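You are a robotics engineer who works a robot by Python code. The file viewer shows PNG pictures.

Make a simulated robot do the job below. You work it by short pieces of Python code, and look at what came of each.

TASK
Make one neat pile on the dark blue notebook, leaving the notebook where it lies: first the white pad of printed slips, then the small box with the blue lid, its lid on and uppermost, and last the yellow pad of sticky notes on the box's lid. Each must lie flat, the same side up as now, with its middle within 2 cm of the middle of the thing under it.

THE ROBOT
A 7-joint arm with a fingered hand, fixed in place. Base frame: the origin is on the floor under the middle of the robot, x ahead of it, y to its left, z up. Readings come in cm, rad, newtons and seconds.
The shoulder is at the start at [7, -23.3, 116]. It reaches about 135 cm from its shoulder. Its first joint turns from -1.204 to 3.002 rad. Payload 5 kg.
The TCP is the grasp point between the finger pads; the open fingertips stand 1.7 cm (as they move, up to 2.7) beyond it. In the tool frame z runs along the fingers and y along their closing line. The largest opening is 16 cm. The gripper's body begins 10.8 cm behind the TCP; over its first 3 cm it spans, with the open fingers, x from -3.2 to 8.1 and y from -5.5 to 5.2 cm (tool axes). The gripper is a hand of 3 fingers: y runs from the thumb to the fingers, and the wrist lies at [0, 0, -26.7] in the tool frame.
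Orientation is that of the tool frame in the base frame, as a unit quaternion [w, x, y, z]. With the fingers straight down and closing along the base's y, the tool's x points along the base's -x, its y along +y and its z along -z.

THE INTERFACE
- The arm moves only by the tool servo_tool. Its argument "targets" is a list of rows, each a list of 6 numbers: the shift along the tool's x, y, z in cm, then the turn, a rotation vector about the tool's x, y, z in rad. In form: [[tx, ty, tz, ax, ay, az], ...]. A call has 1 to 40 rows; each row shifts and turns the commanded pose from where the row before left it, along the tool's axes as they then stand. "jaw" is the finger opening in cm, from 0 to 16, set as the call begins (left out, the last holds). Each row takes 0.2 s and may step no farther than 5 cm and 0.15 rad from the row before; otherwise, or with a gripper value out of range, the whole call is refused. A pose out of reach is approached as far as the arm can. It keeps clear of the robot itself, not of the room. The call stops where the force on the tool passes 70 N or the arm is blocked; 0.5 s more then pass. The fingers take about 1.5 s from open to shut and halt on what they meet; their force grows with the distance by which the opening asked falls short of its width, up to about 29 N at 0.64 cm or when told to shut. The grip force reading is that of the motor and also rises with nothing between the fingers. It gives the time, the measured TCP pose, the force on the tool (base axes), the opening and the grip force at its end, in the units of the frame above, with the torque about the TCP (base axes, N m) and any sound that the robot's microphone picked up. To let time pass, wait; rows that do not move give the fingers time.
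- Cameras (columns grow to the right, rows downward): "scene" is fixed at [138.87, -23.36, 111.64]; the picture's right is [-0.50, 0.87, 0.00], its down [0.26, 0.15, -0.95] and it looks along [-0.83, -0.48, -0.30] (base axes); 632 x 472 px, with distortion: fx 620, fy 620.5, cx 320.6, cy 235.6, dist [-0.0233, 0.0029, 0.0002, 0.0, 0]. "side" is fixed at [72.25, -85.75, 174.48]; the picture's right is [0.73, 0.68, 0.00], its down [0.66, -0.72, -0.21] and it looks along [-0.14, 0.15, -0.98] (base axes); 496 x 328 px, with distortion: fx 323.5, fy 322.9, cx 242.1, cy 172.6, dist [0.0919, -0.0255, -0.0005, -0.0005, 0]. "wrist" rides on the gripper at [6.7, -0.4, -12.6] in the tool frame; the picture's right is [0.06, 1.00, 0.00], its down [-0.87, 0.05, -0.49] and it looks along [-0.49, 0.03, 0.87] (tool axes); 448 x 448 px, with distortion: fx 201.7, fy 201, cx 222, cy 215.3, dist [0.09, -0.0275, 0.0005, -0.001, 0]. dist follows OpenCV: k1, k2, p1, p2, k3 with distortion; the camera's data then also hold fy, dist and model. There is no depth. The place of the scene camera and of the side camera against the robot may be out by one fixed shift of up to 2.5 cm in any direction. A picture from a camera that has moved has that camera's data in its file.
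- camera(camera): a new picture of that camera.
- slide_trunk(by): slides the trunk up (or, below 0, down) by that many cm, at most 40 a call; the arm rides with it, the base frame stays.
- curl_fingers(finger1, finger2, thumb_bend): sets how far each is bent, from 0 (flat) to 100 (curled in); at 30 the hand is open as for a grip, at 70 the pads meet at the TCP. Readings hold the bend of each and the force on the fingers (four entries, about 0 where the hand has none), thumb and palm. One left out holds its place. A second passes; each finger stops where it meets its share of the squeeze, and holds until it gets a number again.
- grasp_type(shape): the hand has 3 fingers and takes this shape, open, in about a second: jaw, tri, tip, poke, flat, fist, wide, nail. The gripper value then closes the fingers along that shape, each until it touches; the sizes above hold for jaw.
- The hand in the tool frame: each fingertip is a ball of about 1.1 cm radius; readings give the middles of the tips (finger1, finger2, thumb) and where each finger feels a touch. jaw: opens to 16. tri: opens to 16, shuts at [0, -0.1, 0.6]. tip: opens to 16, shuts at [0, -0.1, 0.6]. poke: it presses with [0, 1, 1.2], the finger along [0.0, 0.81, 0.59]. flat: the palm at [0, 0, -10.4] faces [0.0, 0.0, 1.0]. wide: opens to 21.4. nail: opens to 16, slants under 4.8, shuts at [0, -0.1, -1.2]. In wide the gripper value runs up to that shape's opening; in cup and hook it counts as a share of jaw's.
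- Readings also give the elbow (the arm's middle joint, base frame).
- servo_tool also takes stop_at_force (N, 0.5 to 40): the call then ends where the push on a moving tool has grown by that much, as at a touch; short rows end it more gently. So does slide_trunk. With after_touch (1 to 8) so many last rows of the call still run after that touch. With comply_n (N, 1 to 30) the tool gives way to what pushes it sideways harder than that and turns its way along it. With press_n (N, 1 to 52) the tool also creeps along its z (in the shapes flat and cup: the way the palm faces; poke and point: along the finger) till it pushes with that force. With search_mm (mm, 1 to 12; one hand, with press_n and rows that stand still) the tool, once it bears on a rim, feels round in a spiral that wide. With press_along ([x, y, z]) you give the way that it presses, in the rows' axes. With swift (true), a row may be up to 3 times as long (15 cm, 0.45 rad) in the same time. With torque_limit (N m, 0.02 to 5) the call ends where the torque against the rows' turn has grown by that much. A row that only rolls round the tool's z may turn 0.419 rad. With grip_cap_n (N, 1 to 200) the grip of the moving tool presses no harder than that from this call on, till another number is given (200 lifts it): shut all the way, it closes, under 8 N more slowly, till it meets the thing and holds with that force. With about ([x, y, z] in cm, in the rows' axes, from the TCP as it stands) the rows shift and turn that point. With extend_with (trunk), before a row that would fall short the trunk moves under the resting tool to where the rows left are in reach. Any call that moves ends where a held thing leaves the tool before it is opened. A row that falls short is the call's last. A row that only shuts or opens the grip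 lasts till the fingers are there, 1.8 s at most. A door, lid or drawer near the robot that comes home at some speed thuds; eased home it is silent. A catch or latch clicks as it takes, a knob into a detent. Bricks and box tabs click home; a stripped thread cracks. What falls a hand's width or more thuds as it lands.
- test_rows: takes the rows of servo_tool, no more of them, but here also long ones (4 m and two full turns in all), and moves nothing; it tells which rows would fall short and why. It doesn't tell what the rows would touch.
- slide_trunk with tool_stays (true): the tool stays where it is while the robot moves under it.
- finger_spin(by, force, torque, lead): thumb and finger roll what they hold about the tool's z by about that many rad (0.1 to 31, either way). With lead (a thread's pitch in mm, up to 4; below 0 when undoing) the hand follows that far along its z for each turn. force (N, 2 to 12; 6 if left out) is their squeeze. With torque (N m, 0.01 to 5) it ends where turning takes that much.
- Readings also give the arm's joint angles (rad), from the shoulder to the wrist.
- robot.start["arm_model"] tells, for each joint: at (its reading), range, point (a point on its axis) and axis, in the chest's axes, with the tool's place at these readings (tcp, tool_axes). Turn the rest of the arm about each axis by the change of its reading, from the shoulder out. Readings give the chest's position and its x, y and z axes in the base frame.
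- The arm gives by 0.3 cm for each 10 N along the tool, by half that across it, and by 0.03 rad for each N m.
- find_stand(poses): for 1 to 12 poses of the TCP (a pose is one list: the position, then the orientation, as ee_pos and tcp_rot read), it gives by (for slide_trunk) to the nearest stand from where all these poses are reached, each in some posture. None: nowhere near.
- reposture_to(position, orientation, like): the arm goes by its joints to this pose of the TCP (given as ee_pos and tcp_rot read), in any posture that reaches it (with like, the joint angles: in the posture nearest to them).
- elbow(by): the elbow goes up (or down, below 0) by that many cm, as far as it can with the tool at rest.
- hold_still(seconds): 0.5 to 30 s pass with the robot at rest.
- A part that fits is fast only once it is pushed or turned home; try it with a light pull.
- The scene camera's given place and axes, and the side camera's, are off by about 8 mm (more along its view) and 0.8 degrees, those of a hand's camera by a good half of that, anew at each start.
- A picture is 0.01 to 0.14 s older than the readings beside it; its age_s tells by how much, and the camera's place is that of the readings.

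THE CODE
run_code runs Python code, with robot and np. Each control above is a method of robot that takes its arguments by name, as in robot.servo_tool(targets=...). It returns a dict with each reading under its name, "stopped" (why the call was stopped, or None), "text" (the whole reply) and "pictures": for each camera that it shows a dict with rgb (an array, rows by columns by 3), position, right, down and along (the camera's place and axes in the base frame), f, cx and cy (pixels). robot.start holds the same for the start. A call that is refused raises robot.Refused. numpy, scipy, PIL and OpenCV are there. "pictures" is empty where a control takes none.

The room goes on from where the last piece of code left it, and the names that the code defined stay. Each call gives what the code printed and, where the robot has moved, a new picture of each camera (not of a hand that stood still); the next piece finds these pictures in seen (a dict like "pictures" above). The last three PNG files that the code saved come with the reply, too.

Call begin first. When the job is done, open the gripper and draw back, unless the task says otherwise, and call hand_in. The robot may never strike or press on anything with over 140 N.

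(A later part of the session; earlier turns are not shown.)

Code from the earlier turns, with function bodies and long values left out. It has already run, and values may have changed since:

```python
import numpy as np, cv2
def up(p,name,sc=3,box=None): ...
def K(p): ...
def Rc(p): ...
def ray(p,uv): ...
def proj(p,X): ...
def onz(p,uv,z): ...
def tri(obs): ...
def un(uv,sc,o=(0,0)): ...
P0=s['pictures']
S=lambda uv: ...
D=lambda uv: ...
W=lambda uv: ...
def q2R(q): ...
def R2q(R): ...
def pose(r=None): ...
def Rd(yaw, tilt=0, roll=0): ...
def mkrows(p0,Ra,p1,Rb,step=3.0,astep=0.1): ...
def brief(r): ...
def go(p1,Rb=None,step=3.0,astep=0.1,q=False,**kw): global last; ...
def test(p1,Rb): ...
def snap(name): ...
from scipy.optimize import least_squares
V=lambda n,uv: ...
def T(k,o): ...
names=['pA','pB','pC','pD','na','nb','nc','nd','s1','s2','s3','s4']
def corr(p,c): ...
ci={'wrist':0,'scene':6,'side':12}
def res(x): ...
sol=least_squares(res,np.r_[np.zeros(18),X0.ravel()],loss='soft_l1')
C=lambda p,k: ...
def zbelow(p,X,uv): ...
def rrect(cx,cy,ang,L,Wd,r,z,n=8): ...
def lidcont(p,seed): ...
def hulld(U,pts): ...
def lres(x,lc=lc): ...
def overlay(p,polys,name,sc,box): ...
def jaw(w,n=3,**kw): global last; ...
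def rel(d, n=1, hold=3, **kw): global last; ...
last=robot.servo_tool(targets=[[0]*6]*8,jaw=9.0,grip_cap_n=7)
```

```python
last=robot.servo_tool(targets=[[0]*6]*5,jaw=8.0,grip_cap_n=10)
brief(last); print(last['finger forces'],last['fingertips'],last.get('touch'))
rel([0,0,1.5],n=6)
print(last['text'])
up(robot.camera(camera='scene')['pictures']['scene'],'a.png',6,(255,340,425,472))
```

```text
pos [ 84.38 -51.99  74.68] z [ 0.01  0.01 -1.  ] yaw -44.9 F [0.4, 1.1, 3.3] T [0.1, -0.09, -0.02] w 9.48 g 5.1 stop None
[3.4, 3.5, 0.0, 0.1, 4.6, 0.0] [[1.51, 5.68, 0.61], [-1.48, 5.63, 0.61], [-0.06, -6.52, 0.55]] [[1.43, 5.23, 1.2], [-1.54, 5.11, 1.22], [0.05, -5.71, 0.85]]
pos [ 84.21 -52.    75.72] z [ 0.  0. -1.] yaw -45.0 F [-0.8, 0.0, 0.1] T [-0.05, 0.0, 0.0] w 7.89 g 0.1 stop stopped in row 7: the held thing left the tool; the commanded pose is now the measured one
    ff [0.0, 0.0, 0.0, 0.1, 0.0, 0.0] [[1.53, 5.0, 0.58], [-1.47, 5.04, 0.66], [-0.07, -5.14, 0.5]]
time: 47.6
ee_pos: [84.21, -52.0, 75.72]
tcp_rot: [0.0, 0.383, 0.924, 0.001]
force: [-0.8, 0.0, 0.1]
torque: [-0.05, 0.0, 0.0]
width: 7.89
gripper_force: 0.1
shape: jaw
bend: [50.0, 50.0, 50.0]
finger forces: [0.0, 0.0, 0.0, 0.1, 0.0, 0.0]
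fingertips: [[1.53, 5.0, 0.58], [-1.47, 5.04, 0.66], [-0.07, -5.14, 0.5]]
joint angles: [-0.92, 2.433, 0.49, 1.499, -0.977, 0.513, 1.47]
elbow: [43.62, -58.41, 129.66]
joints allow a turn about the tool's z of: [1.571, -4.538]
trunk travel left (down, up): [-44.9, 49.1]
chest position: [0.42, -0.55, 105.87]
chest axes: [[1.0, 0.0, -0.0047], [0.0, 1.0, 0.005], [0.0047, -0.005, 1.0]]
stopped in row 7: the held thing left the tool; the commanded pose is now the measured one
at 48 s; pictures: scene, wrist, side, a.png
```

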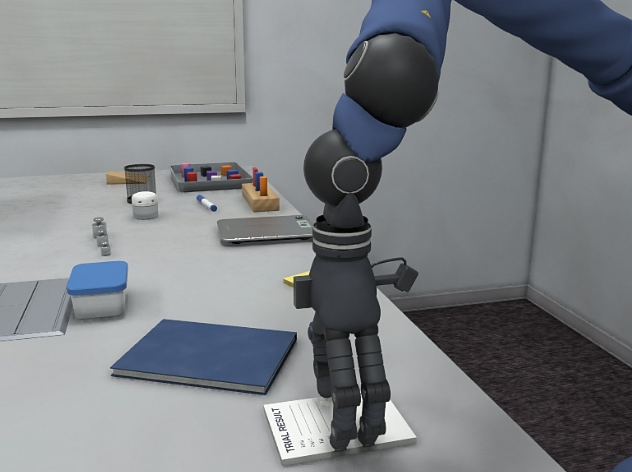

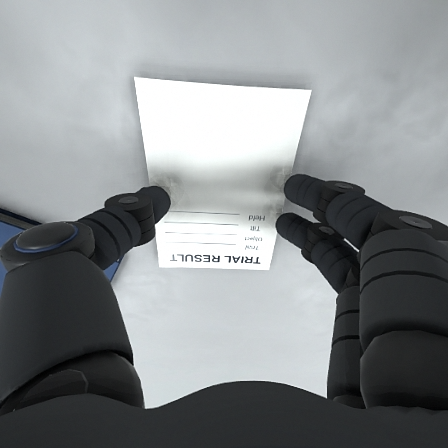

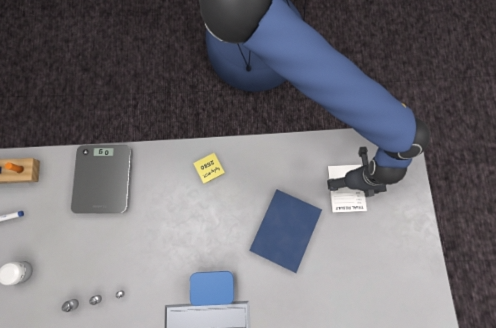

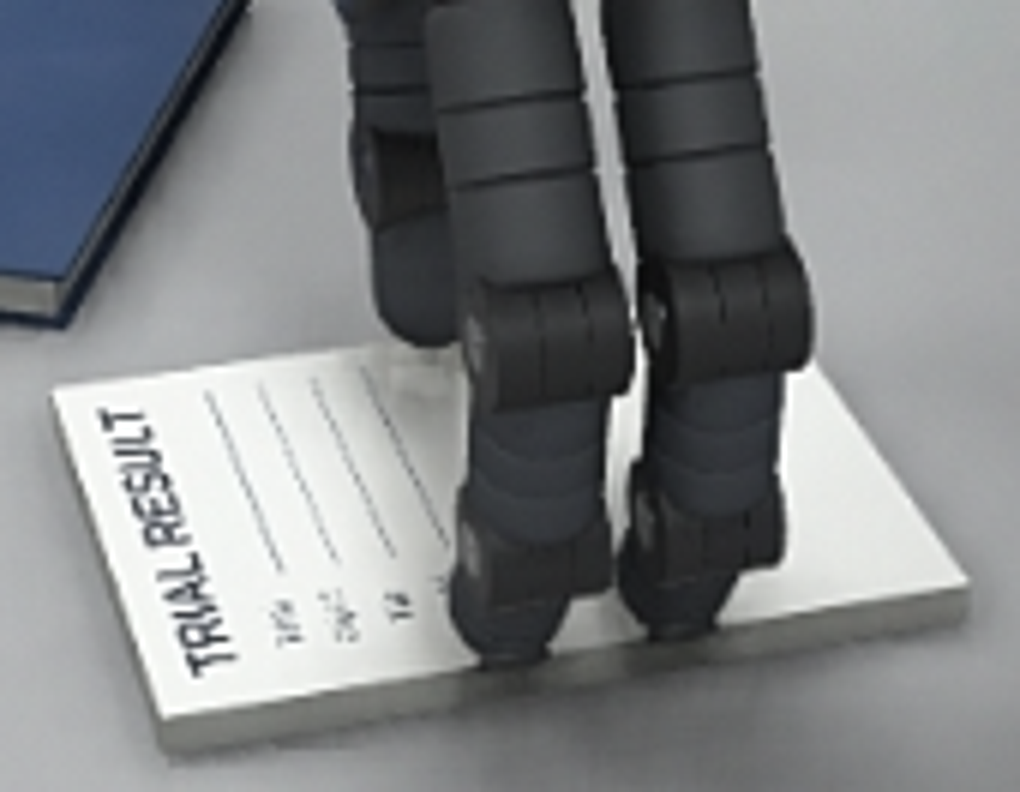

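```python
rel([0,0,0.6],n=2)
jaw(6.5)
last=robot.servo_tool(targets=[[0,0,0.1,0,0,0]]*14,stop_at_force=2.5); brief(last)
for i in range(4):
    rel([0,0,-0.06])
    print(last.get('touch'),last.get('mean force'))
    if last['mean force'][2]>2.5: break
pw=robot.camera(camera='wrist')['pictures']['wrist']
up(pw,'a.png',5,(100,140,360,300))
up(robot.camera(camera='scene')['pictures']['scene'],'b.png',8,(290,380,425,472))
```

```text
pos [ 84.23 -51.8   76.43] z [ 0.  0. -1.] yaw -45.0 F [-0.2, -0.1, -0.2] T [0.0, 0.03, 0.01] w 7.95 g 0.1 stop None
    ff [0.1, 0.0, 0.0, 0.0, 0.0, 0.0] [[1.53, 5.0, 0.58], [-1.47, 5.04, 0.66], [-0.07, -5.14, 0.5]]
pos [ 84.12 -52.01  75.62] z [ 0.  0. -1.] yaw -45.0 F [-0.7, -1.3, 1.5] T [-0.06, 0.03, -0.02] w 6.59 g 0.1 stop stopped in row 9: the force on the tool changed by as much as was asked; the commanded pose now lies on the row's line, as far along as the tool got
pos [ 84.13 -51.98  75.66] z [ 0.01  0.01 -1.  ] yaw -45.0 F [0.3, 0.8, 2.3] T [0.11, -0.02, 0.0] w 6.5 g 0.1 stop None
    ff [2.3, 0.0, 0.0, 0.0, 0.3, 0.1] [[1.48, 4.24, 0.72], [-1.55, 4.39, 0.64], [-0.07, -4.47, 0.52]]
[[1.47, 4.33, 1.9], None, None] [0.33, 0.19, 2.43]
pos [ 84.15 -51.99  75.62] z [ 0.  0. -1.] yaw -45.0 F [0.5, 0.7, 2.1] T [-0.03, 0.05, 0.0] w 6.51 g 0.1 stop None
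    ff [0.5, 0.2, 0.0, 0.0, 1.5, 0.0] [[1.44, 4.24, 0.63], [-1.55, 4.39, 0.64], [0.03, -4.38, 0.51]]
[[1.55, 4.3, 1.82], None, [0.03, -4.98, 1.79]] [-0.18, 0.14, 2.39]
pos [ 84.14 -52.01  75.64] z [ 0.  0. -1.] yaw -45.0 F [0.4, 1.0, 3.7] T [0.09, 0.0, -0.02] w 6.5 g 0.2 stop None
    ff [3.2, 0.0, 0.0, 0.0, 1.2, 0.1] [[1.44, 4.24, 0.63], [-1.5, 4.29, 0.59], [0.03, -4.38, 0.51]]
[[1.49, 4.25, 1.86], None, [-0.03, -4.92, 1.8]] [0.41, 0.15, 4.16]
at 55 s; pictures: scene, wrist, side, a.png, b.png
```

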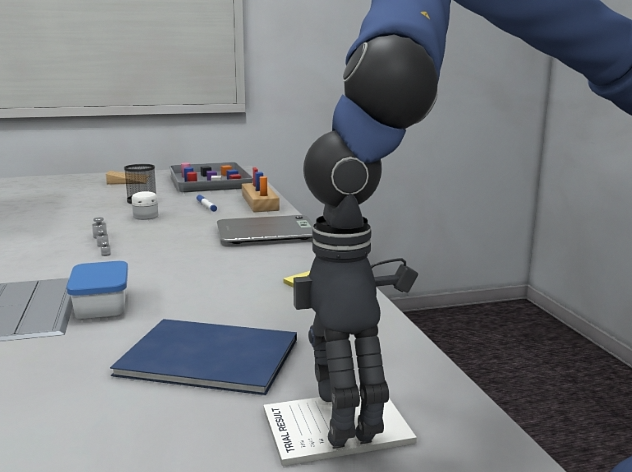

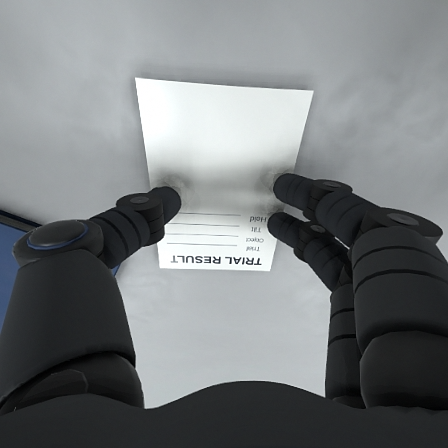

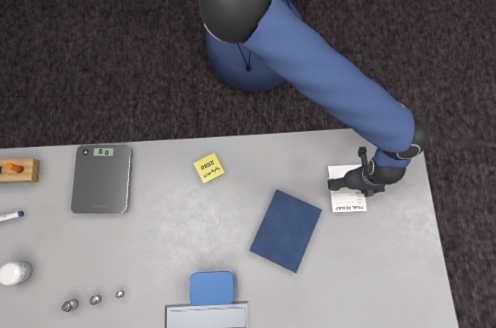

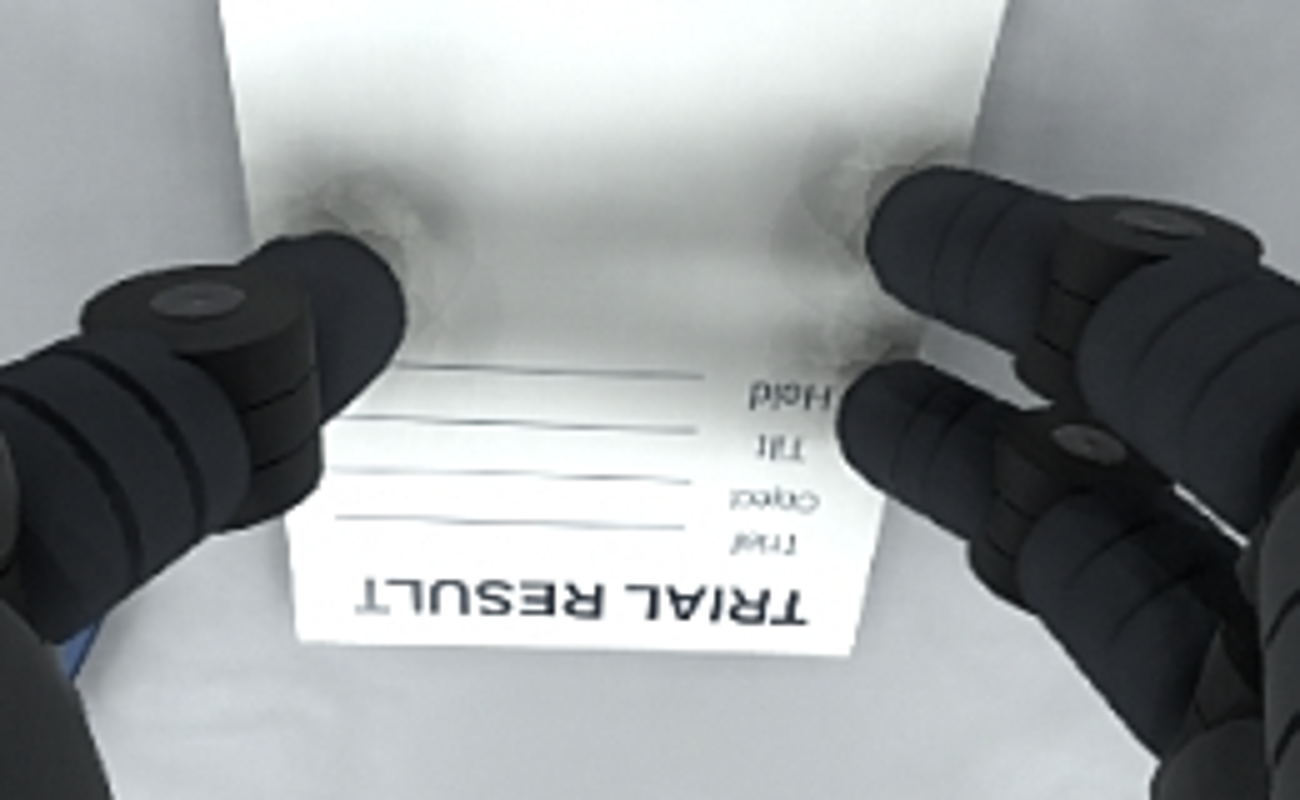

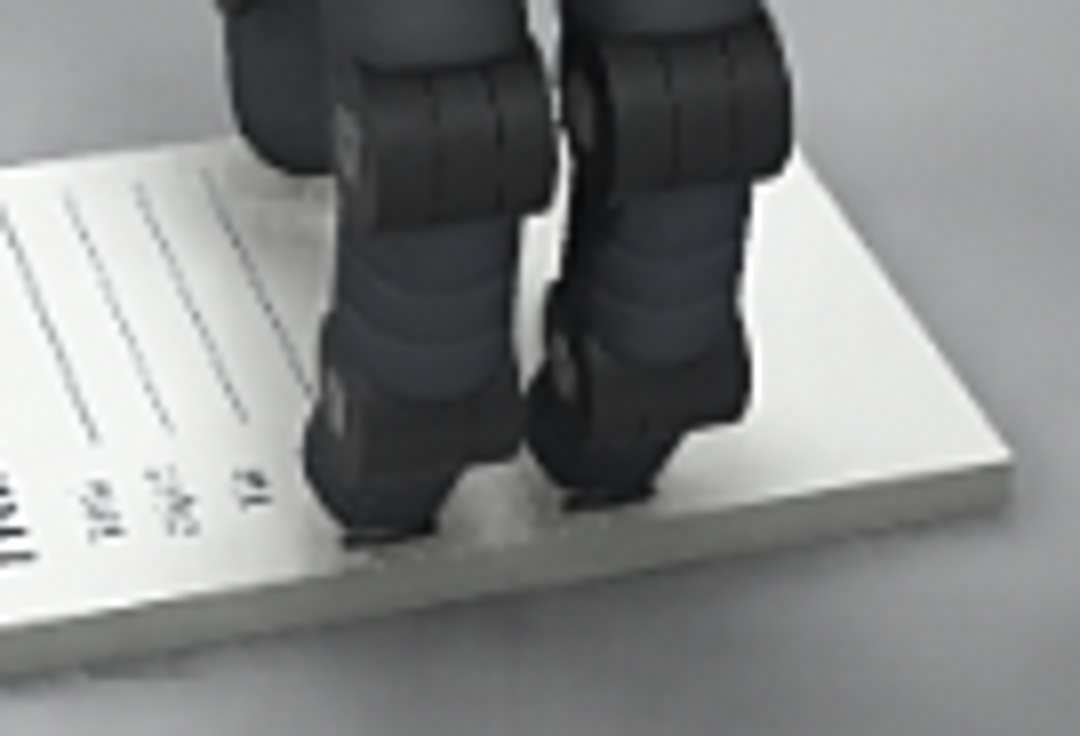

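```python
rel([0,0,6],n=4)
tiles=[]
for sh in ['jaw','tri','tip','nail','wide']:
    last=robot.grasp_type(shape=sh)
    for w in [10.5,7.6]:
        jaw(w,5,grip_cap_n=200); print(sh,w,last['width'],last['fingertips'],last['bend'])
        tiles.append(robot.camera(camera='wrist')['pictures']['wrist']['rgb'][140:300,40:420])
im=np.vstack([np.hstack(tiles[2*i:2*i+2]) for i in range(5)])
up(np.clip((im/255.)**0.55*255,0,255).astype(np.uint8),'a.png',1.8)
last=robot.grasp_type(shape='jaw')
```

```text
pos [ 84.2  -51.83  81.58] z [ 0.  0. -1.] yaw -45.0 F [0.5, -0.2, -0.3] T [0.02, 0.01, 0.02] w 6.56 g 0.0 stop None
    ff [0.0, 0.1, 0.0, 0.0, 0.1, 0.0] [[1.54, 4.31, 0.67], [-1.5, 4.29, 0.59], [0.02, -4.44, 0.48]]
jaw 10.5 10.21 [[1.52, 6.18, 0.54], [-1.46, 6.19, 0.59], [0.02, -6.39, 0.6]] [44.0, 44.0, 45.0]
jaw 7.6 7.53 [[1.49, 4.74, 0.6], [-1.42, 4.86, 0.55], [0.01, -5.05, 0.55]] [51.0, 51.0, 51.0]
tri 10.5 10.22 [[1.51, 6.21, 0.64], [-1.51, 6.26, 0.58], [-0.03, -6.45, 0.56]] [44.0, 44.0, 45.0]
tri 7.6 7.57 [[1.52, 4.8, 0.61], [-1.48, 4.83, 0.6], [0.0, -4.98, 0.49]] [51.0, 51.0, 51.0]
tip 10.5 10.28 [[1.52, 6.13, 0.69], [-1.51, 6.35, 0.65], [0.02, -6.44, 0.56]] [44.0, 44.0, 45.0]
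tip 7.6 7.55 [[1.53, 4.8, 0.62], [-1.5, 4.77, 0.63], [-0.02, -4.92, 0.5]] [51.0, 51.0, 51.0]
nail 10.5 10.33 [[1.51, 6.18, 0.71], [-1.48, 6.22, 0.71], [0.05, -6.46, 0.52]] [44.0, 44.0, 45.0]
nail 7.6 7.51 [[1.45, 4.76, 0.75], [-1.55, 4.75, 0.55], [0.01, -4.96, 0.44]] [51.0, 51.0, 51.0]
wide 10.5 10.37 [[1.49, 6.2, 0.55], [-1.4, 6.37, 0.56], [-0.02, -6.42, 0.51]] [44.0, 44.0, 44.0]
wide 7.6 7.5 [[1.5, 4.78, 0.56], [-1.48, 4.86, 0.6], [0.06, -4.99, 0.47]] [51.0, 51.0, 51.0]
at 85 s; pictures: scene, wrist, side, a.png
```

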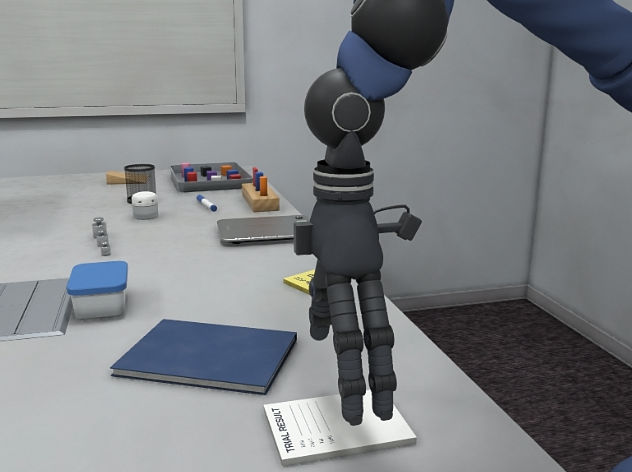

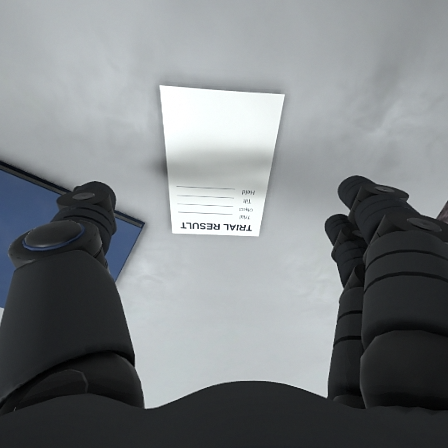

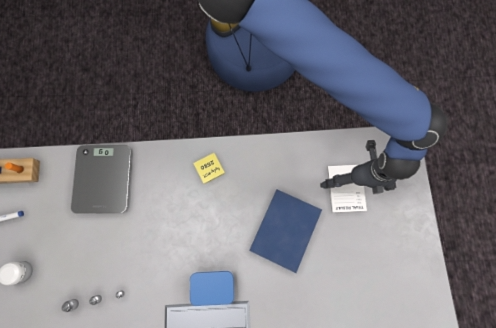

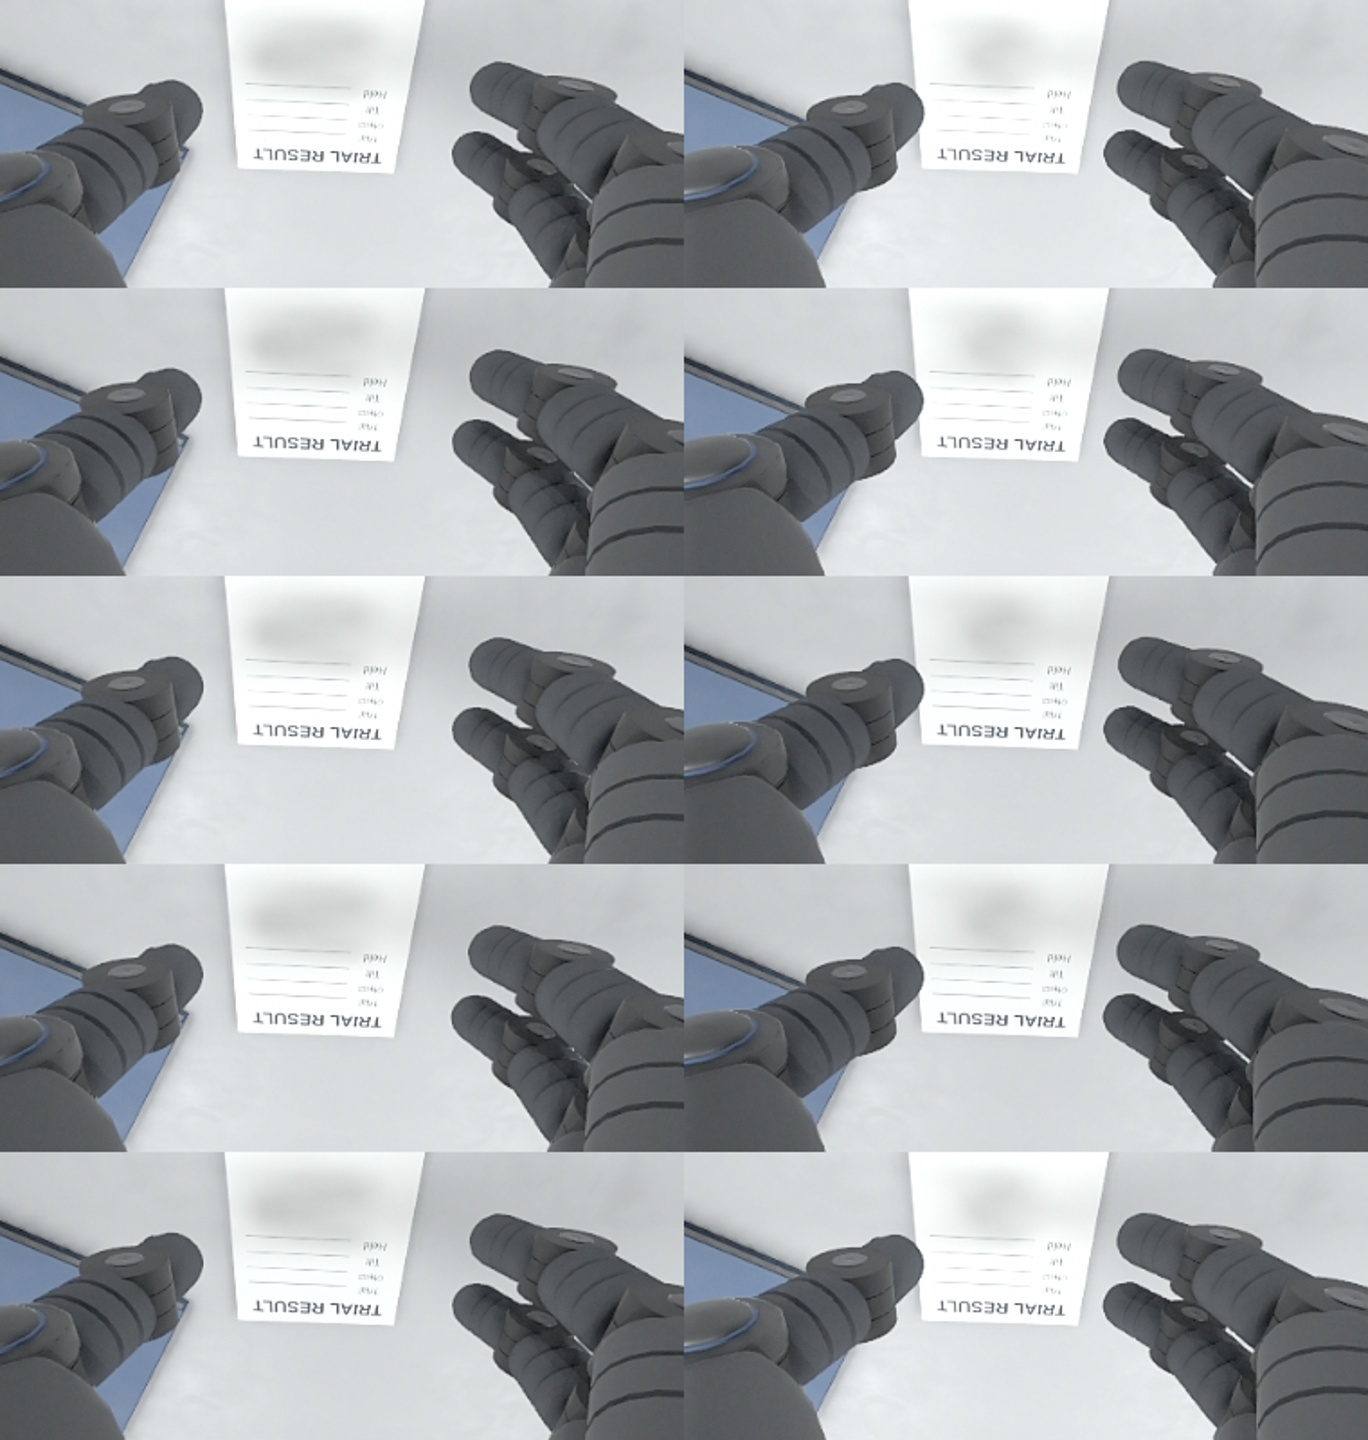

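```python
def res2(x):
    return np.r_[res(x),(x[18:].reshape(-1,3)[:4,2].mean()-73.8)/0.02]
sol2=least_squares(res2,sol.x,loss='soft_l1')
cal={k:sol2.x[i:i+6] for k,i in ci.items()}
XX=dict(zip(names,sol2.x[18:].reshape(-1,3)))
for k in cal: print(k,cal[k][:3],np.degrees(cal[k][3:]))
for g in range(3): print(np.array([XX[n] for n in names[4*g:4*g+4]]).mean(0))
sc0=C(P0['scene'],'scene'); sd0=C(P0['side'],'side')
def cam(k): return C(robot.camera(camera=k)['pictures'][k],k)
from scipy.ndimage import map_coordinates
def rect(cx,cy,ang,L,Wd,z):
    c,s_=np.cos(ang),np.sin(ang); P=np.array([[1,1],[-1,1],[-1,-1],[1,-1]])*[L/2,Wd/2]
    return np.c_[cx+c*P[:,0]-s_*P[:,1],cy+s_*P[:,0]+c*P[:,1],np.full(4,z)]
def dense(Pm,n=12):
    return np.concatenate([np.linspace(Pm[i],Pm[(i+1)%len(Pm)],n,endpoint=False) for i in range(len(Pm))])
def fitcorners(p,uvs,z):
    Q=np.array([onz(p,uv,z) for uv in uvs]); 
    e=[Q[(i+1)%4]-Q[i] for i in range(4)]
    print('centre',Q.mean(0),'edges',[(round(float(np.linalg.norm(x)),2),round(float(np.degrees(np.arctan2(x[1],x[0]))),1)) for x in e]); return Q
pw=cam('wrist')
fitcorners(pw,[(160,84.5),(284.5,93),(259.5,236),(172.5,234)],73.8)
overlay(pw,[dense(rect(84.1,-52.3,np.radians(-45),14.8,10.5,73.8))],'a.png',5,(140,70,300,250))
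```

```text
wrist [-0.33  0.2  -0.01] [-0.16 -0.52 -0.53]
scene [ 0.02 -2.35  0.48] [-0.74 -0.23  0.33]
side [-1.39 -0.31 -1.71] [ 0.17  0.21 -0.25]
[ 84.34 -52.13  73.8 ]
[ 78.54 -75.32  74.22]
[ 47.18 -77.33  73.86]
centre [ 84.21 -52.25  73.8 ] edges [(10.36, 45.2), (14.79, -44.3), (10.55, -134.1), (14.93, 134.9)]
at 85 s; pictures: a.png
```

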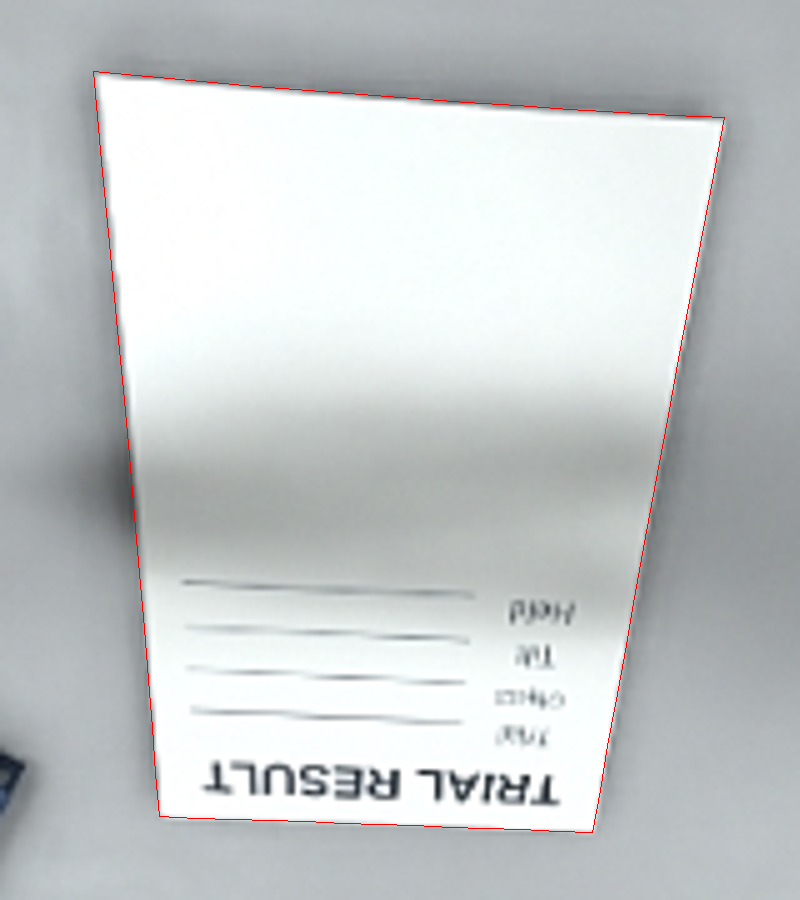

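```python
def st():
    r=last; print('   F',r.get('mean force'),'ff',r['finger forces'],'\n   tips',r['fingertips'],'\n   touch',r.get('touch'))
jaw(11.8)
go([84.2,-52.23,76],Rd(-45),step=1.0)
last=robot.hold_still(seconds=0.5); brief(last)
p,R=pose(); rel([84.2-p[0],-52.23-p[1],-0.7],n=2)
last=robot.servo_tool(targets=[[0]*6]*6,press_n=5); brief(last); st()
last=robot.servo_tool(targets=[[0]*6]*8,press_n=5,jaw=0,grip_cap_n=4); brief(last); st()
pw=cam('wrist'); up(pw,'a.png',5,(100,140,360,300))
up(cam('scene'),'b.png',8,(290,380,425,472))
```

```text
pos [ 84.17 -52.22  75.78] z [ 0.  0. -1.] yaw -45.0 F [0.4, 0.3, -0.2] T [0.03, 0.0, 0.02] w 11.66 g 0.1 stop None
pos [ 84.2  -52.21  75.83] z [ 0.  0. -1.] yaw -45.0 F [-0.2, 0.2, -0.7] T [0.03, -0.01, 0.0] w 11.66 g 0.1 stop None
pos [ 84.33 -52.43  75.12] z [ 0.  0. -1.] yaw -45.0 F [-0.4, 0.7, 1.2] T [-0.01, -0.02, 0.01] w 11.66 g 0.0 stop None
    ff [0.1, 0.0, 0.1, 0.1, 0.0, 0.1] [[1.45, 6.86, 0.66], [-1.54, 6.91, 0.58], [-0.02, -7.09, 0.42]]
pos [ 84.32 -52.25  74.73] z [ 0.    0.01 -1.  ] yaw -45.2 F [-2.1, 0.3, 6.8] T [0.09, -0.07, -0.02] w 11.65 g 0.0 stop None
   F [-0.28, -0.07, 2.3] ff [1.8, 2.2, 0.0, 0.1, 2.4, 0.0] 
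   tips [[1.45, 6.86, 0.66], [-1.54, 6.91, 0.58], [-0.02, -7.09, 0.42]] 
   touch [[1.58, 7.39, 1.75], [-1.52, 7.38, 1.8], [0.05, -7.9, 1.57]]
pos [ 84.34 -52.28  74.78] z [ 0.01  0.01 -1.  ] yaw -45.0 F [0.3, 0.6, 4.6] T [0.18, -0.09, 0.03] w 9.79 g 4.2 stop None
   F [-0.11, 0.51, 5.19] ff [3.4, 2.6, 0.0, 0.0, 3.8, 0.0] 
   tips [[1.61, 5.86, 0.63], [-1.46, 5.93, 0.68], [0.03, -6.42, 0.43]] 
   touch [[1.44, 5.64, 1.53], [-1.53, 5.53, 1.41], [0.08, -5.82, 1.09]]
at 94 s; pictures: scene, wrist, side, a.png, b.png
```

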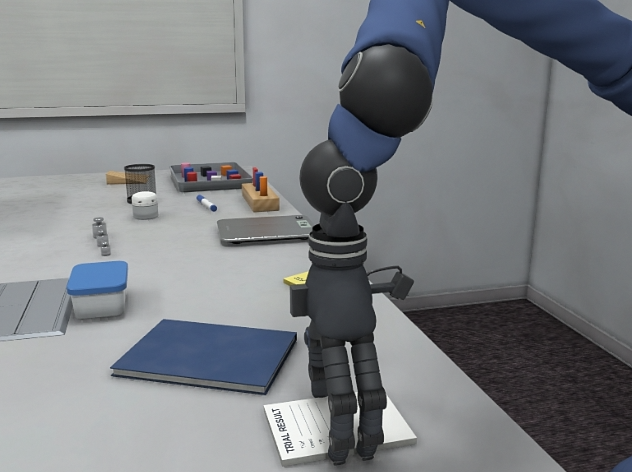

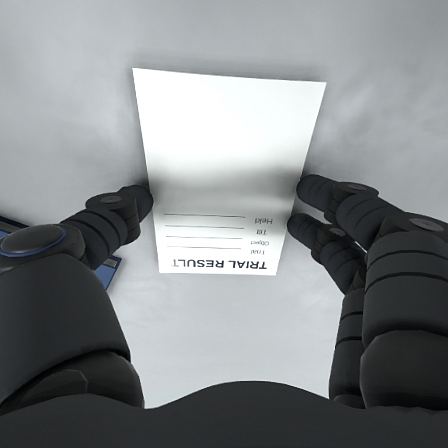

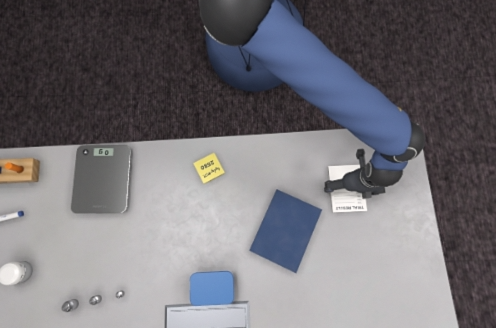

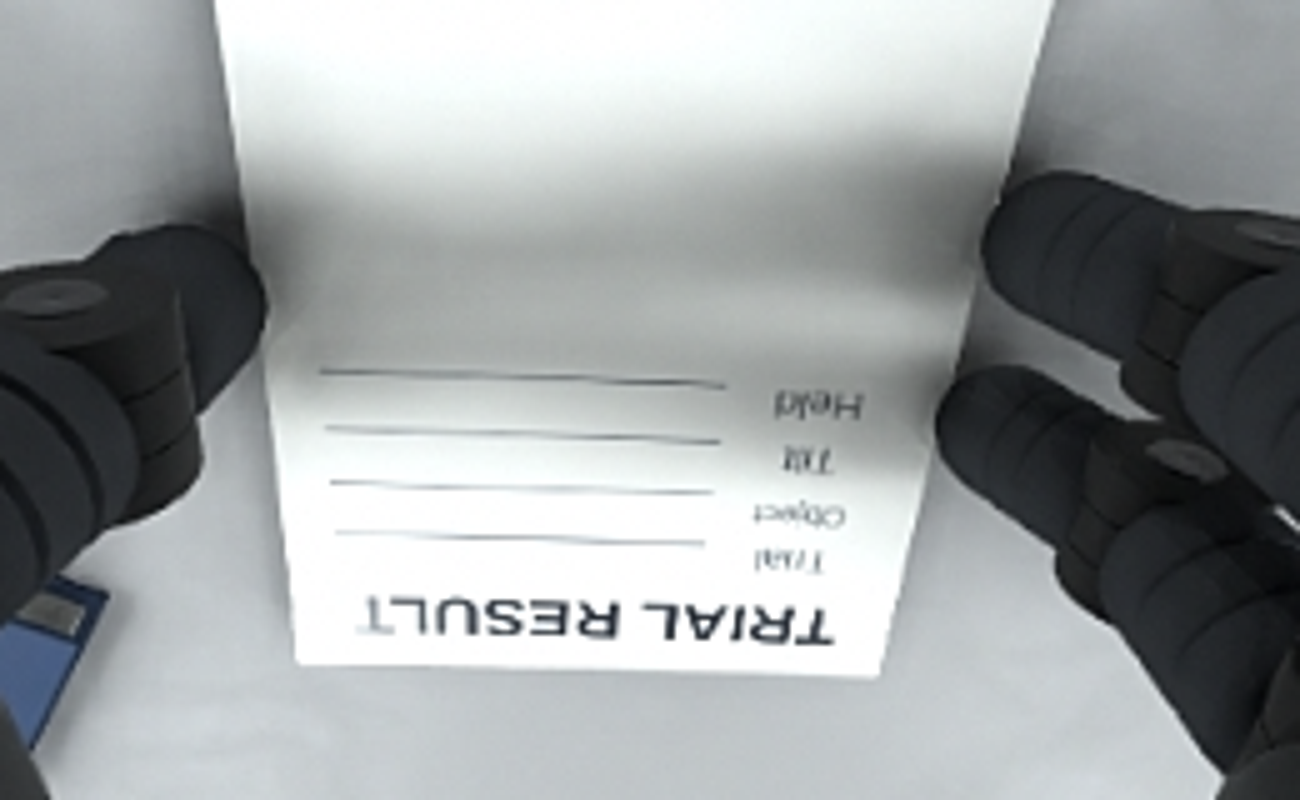

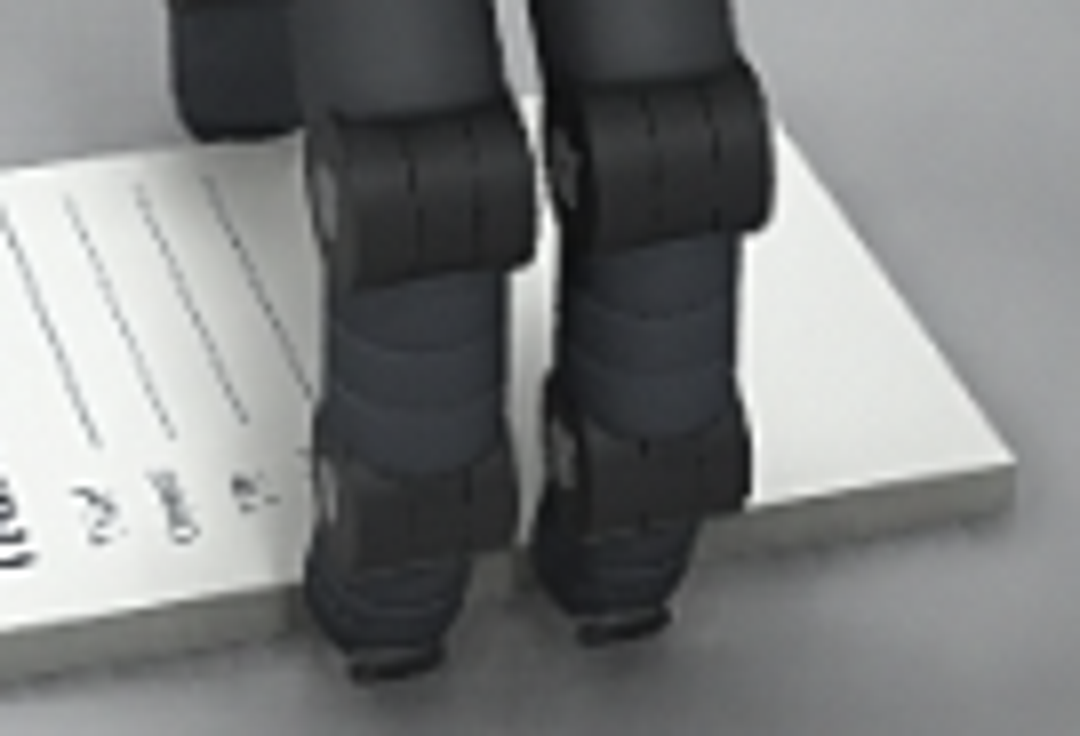

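```python
Q=fitcorners(pw,[(133,68),(326,82.5),(275.7,274.6),(159.3,272.4)],73.8)
p,R=pose(); print((Q-p)@R)
last=robot.servo_tool(targets=[[0]*6]*8,press_n=5,jaw=0,grip_cap_n=14); brief(last); st()
for i in range(7):
    last=robot.servo_tool(targets=[[0,0,-0.1,0,0,0]]+[[0]*6]*2); brief(last); st()
    if last['stopped'] or last['width']<9.3: break
up(cam('scene'),'b.png',6,(255,360,425,472))
```

```text
centre [ 84.13 -52.23  73.8 ] edges [(10.5, 45.0), (14.83, -44.7), (10.64, -134.6), (14.9, 134.8)]
[[ 7.61 -5.38  0.92]
 [ 7.61  5.11  1.05]
 [-7.21  5.2   1.04]
 [-7.29 -5.44  0.9 ]]
pos [ 84.37 -52.25  74.77] z [ 0.01  0.01 -1.  ] yaw -45.0 F [-0.1, 0.9, 5.3] T [0.13, -0.11, 0.0] w 9.68 g 4.8 stop None
   F [0.24, 0.5, 4.94] ff [4.1, 3.4, 0.0, 0.0, 5.1, 0.1] 
   tips [[1.58, 5.85, 0.59], [-1.46, 5.93, 0.68], [0.0, -6.31, 0.45]] 
   touch [[1.55, 5.4, 1.33], [-1.43, 5.39, 1.2], [0.06, -5.41, 0.9]]
pos [ 84.35 -52.27  74.78] z [ 0.01  0.01 -1.  ] yaw -45.0 F [1.2, 0.3, 3.3] T [0.07, -0.09, -0.03] w 9.67 g 4.9 stop None
   F [0.43, 0.86, 2.3] ff [3.7, 3.0, 0.0, 0.0, 4.5, 0.0] 
   tips [[1.58, 5.85, 0.59], [-1.46, 5.93, 0.68], [0.0, -6.31, 0.45]] 
   touch [[1.48, 5.37, 1.25], [-1.47, 5.29, 1.23], [0.04, -5.45, 0.87]]
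pos [ 84.35 -52.27  74.78] z [ 0.01  0.01 -1.  ] yaw -45.0 F [0.9, 1.2, 2.6] T [0.1, -0.1, -0.01] w 9.67 g 4.9 stop None
   F [0.85, 0.83, 2.3] ff [3.7, 3.2, 0.1, 0.0, 4.6, 0.0] 
   tips [[1.58, 5.85, 0.59], [-1.46, 5.93, 0.68], [0.0, -6.31, 0.45]] 
   touch [[1.44, 5.32, 1.18], [-1.43, 5.3, 1.31], [-0.07, -5.41, 0.89]]
pos [ 84.24 -52.27  74.73] z [ 0.01  0.   -1.  ] yaw -45.0 F [0.7, -0.4, 1.2] T [0.02, 0.02, -0.01] w 9.63 g 5.1 stop None
   F [0.15, 0.24, 1.34] ff [2.4, 2.1, 0.1, 0.0, 4.2, 0.1] 
   tips [[1.58, 5.85, 0.59], [-1.46, 5.93, 0.68], [0.0, -6.31, 0.45]] 
   touch [[1.48, 5.13, 0.93], [-1.54, 5.09, 0.99], [0.03, -5.41, 0.96]]
pos [ 84.24 -52.11  74.9 ] z [ 0.  0. -1.] yaw -45.0 F [-0.8, -1.1, 1.4] T [-0.04, 0.01, -0.02] w 9.56 g 4.1 stop None
   F [0.3, 0.34, 1.59] ff [2.1, 1.6, 0.0, 0.1, 3.8, 0.1] 
   tips [[1.58, 5.85, 0.59], [-1.54, 5.84, 0.65], [-0.01, -6.14, 0.38]] 
   touch [[1.52, 5.0, 1.1], [-1.52, 5.05, 1.06], [-0.08, -5.46, 1.1]]
pos [ 84.3 -52.2  75.1] z [ 0.01  0.   -1.  ] yaw -45.0 F [0.6, 0.0, 3.7] T [-0.03, -0.01, 0.02] w 9.24 g 5.5 stop None
   F [0.21, 0.49, 3.54] ff [2.0, 1.9, 0.1, 0.0, 3.6, 0.0] 
   tips [[1.6, 5.58, 0.62], [-1.51, 5.54, 0.61], [0.08, -6.14, 0.45]] 
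   touch [[1.51, 5.02, 1.28], [-1.49, 5.08, 1.27], [0.08, -5.54, 1.16]]
at 99 s; pictures: scene, wrist, side, b.png
```

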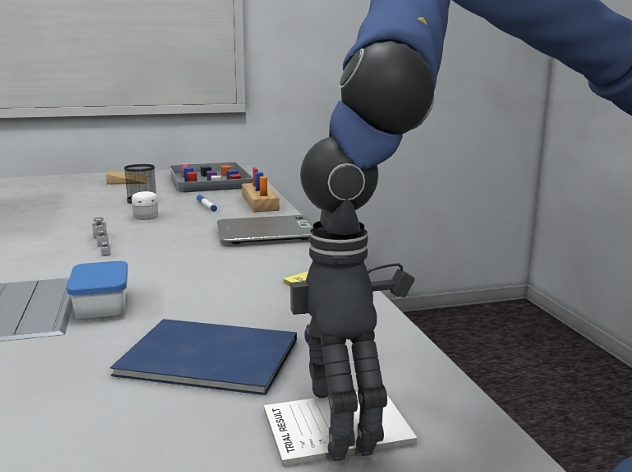

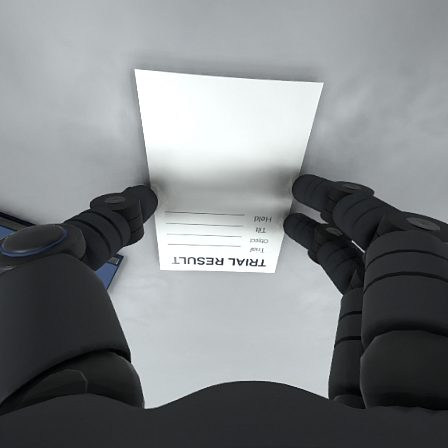

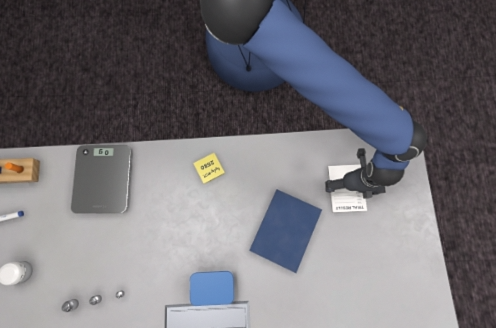

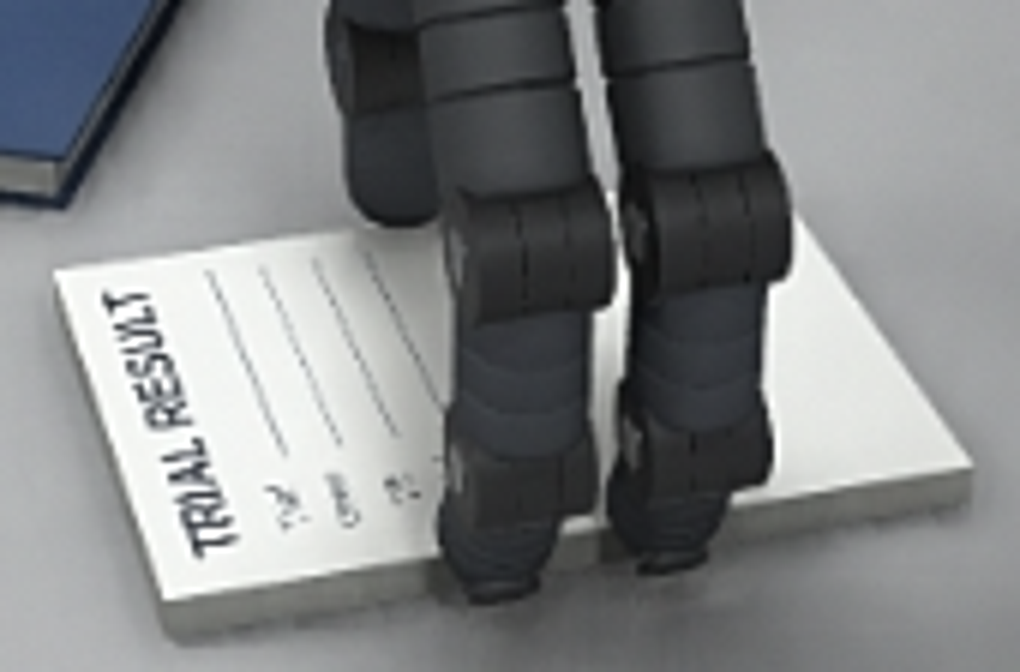

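```python
jaw(12,4,grip_cap_n=200)
for w in [14,15,16]:
    rel([0,0,0.5],hold=1)
    jaw(w,4)
    last=robot.servo_tool(targets=[[0]*6]*10,press_n=5); brief(last); st()
    t=last.get('touch'); 
    if t: print('   off',[None if a is None else np.array(a)-b for a,b in zip(t,last['fingertips'])])
rel([0,0,4],n=3)
```

```text
pos [ 84.35 -52.35  75.52] z [ 0.  0. -1.] yaw -45.0 F [0.3, 0.7, 0.3] T [0.04, -0.01, -0.01] w 11.63 g 0.0 stop None
    ff [0.1, 0.1, 0.1, 0.0, 0.1, 0.0] [[1.43, 7.17, 0.6], [-1.49, 7.06, 0.64], [-0.03, -7.18, 0.39]]
pos [ 84.28 -52.29  74.67] z [ 0.  0. -1.] yaw -45.2 F [-0.3, -0.1, 4.7] T [0.01, 0.0, -0.03] w 14.19 g 0.0 stop None
   F [-0.24, 0.33, 2.72] ff [1.1, 1.6, 0.0, 0.0, 2.4, 0.0] 
   tips [[1.52, 8.09, 0.67], [-1.42, 8.09, 0.71], [-0.04, -8.19, 0.5]] 
   touch [[1.47, 8.68, 1.72], [-1.51, 8.67, 1.59], [0.07, -8.78, 1.58]]
   off [array([-0.05,  0.59,  1.05]), array([-0.09,  0.58,  0.88]), array([ 0.11, -0.59,  1.08])]
pos [ 84.36 -52.26  74.85] z [ 0.  0. -1.] yaw -45.0 F [-1.2, -0.8, 0.0] T [0.0, 0.0, 0.01] w 14.04 g 0.0 stop None
    ff [0.0, 0.1, 0.0, 0.0, 0.0, 0.0] [[1.51, 8.02, 0.69], [-1.46, 8.0, 0.8], [0.04, -8.12, 0.51]]
pos [ 84.42 -52.19  74.51] z [ 0.  0. -1.] yaw -45.0 F [-0.6, 0.1, 5.0] T [0.03, -0.01, 0.01] w 15.04 g 0.0 stop None
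   F [-0.76, 0.17, 3.6] ff [1.8, 0.9, 0.1, 0.0, 2.3, 0.0] 
   tips [[1.48, 8.62, 0.55], [-1.54, 8.6, 0.56], [0.01, -8.65, 0.56]] 
   touch [[1.51, 8.85, 1.62], [-1.44, 8.67, 1.6], [-0.02, -9.05, 1.48]]
   off [array([0.03, 0.23, 1.07]), array([0.1 , 0.07, 1.04]), array([-0.03, -0.4 ,  0.92])]
pos [ 84.31 -52.18  74.85] z [ 0.  0. -1.] yaw -45.0 F [0.2, 0.5, -0.2] T [-0.03, -0.02, 0.03] w 15.04 g 0.0 stop None
    ff [0.1, 0.0, 0.0, 0.0, 0.0, 0.0] [[1.45, 8.46, 0.55], [-1.54, 8.6, 0.56], [0.01, -8.65, 0.56]]
pos [ 84.28 -52.12  74.53] z [ 0.  0. -1.] yaw -45.0 F [0.1, 0.9, 4.9] T [0.02, 0.03, 0.03] w 15.99 g 0.1 stop None
   F [-0.16, 0.65, 4.04] ff [0.8, 1.2, 0.0, 0.1, 2.4, 0.0] 
   tips [[1.56, 9.15, 0.61], [-1.52, 9.09, 0.6], [0.01, -9.2, 0.51]] 
   touch [[1.45, 9.06, 1.64], [-1.5, 9.07, 1.52], [0.02, -9.15, 1.46]]
   off [array([-0.11, -0.09,  1.03]), array([ 0.02, -0.02,  0.92]), array([0.01, 0.05, 0.95])]
pos [ 84.28 -52.34  78.36] z [ 0.  0. -1.] yaw -45.0 F [0.1, 0.0, -0.3] T [0.02, -0.03, -0.01] w 15.97 g 0.0 stop None
    ff [0.0, 0.1, 0.0, 0.0, 0.0, 0.0] [[1.52, 8.96, 0.57], [-1.46, 9.02, 0.64], [0.01, -9.2, 0.51]]
at 116 s; pictures: scene, wrist, side
```

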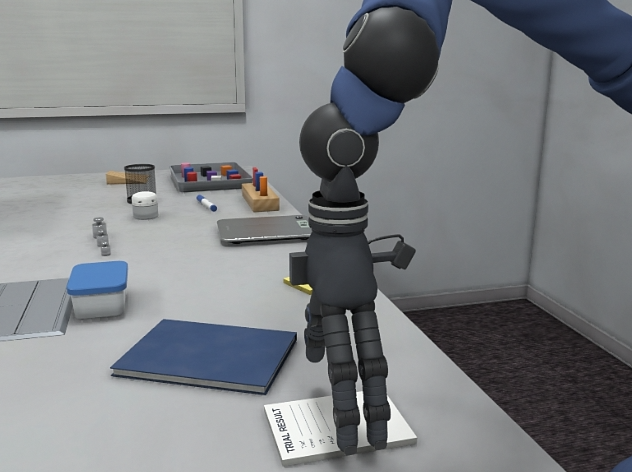

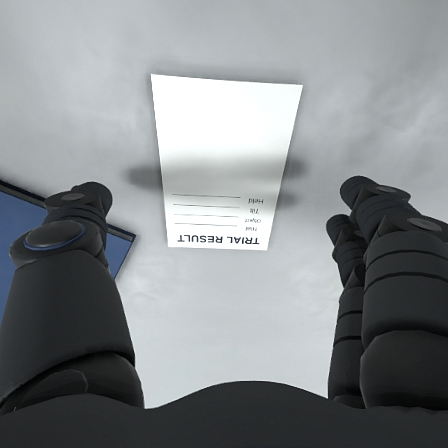

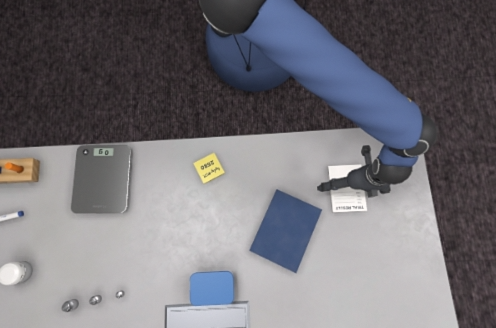

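```python
go([84.15,-52.25,81],Rd(-45))
test([84.15,-52.25,81],Rd(45))
go([84.15,-52.25,81],Rd(45))
go([84.15,-52.25,77.5],Rd(45),step=1.0)
last=robot.hold_still(seconds=0.5); brief(last); print(last['text'])
pw=cam('wrist')
overlay(pw,[dense(rect(84.15,-52.25,np.radians(-45),14.8,10.5,73.8))],'a.png',4,(70,70,380,300))
```

```text
pos [ 84.2  -52.2   80.82] z [-0.  0. -1.] yaw -45.0 F [-0.9, -1.0, -0.2] T [-0.02, 0.0, 0.02] w 15.97 g 0.1 stop None
every row is in reach
fingertips at the last pose, as now bent (base frame): [[76.7, -46.9, 80.4], [78.9, -44.8, 80.3], [90.7, -58.7, 80.6]]
pos [ 84.35 -52.1   81.1 ] z [-0. -0. -1.] yaw 44.9 F [0.0, 0.1, 0.8] T [0.01, 0.01, 0.02] w 15.97 g 0.0 stop None
pos [ 84.11 -52.31  77.45] z [ 0.  0. -1.] yaw 45.2 F [-0.1, 0.1, 1.1] T [-0.03, 0.01, 0.01] w 15.97 g 0.0 stop None
pos [ 83.96 -52.31  77.51] z [ 0.01  0.   -1.  ] yaw 45.2 F [0.1, 0.1, -0.1] T [0.01, 0.0, 0.0] w 15.97 g 0.1 stop None
time: 121.8
ee_pos: [83.96, -52.31, 77.51]
tcp_rot: [0.003, -0.384, 0.923, 0.0]
force: [0.1, 0.1, -0.1]
mean force: [-0.24, -0.56, 0.13]
torque: [0.01, 0.0, 0.0]
width: 15.97
gripper_force: 0.1
shape: jaw
bend: [30.0, 30.0, 30.0]
finger forces: [0.0, 0.0, 0.1, 0.1, 0.0, 0.0]
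fingertips: [[1.52, 8.96, 0.57], [-1.46, 9.02, 0.64], [0.01, -9.2, 0.51]]
joint angles: [-0.871, 2.459, 0.422, 1.511, -0.934, 0.552, -0.087]
elbow: [43.29, -57.43, 132.18]
trunk travel left (down, up): [-44.9, 49.1]
chest position: [0.44, -0.52, 105.97]
chest axes: [[1.0, 0.0, -0.0046], [0.0, 1.0, 0.0049], [0.0046, -0.0049, 1.0]]
at 122 s; pictures: scene, wrist, side, a.png
```

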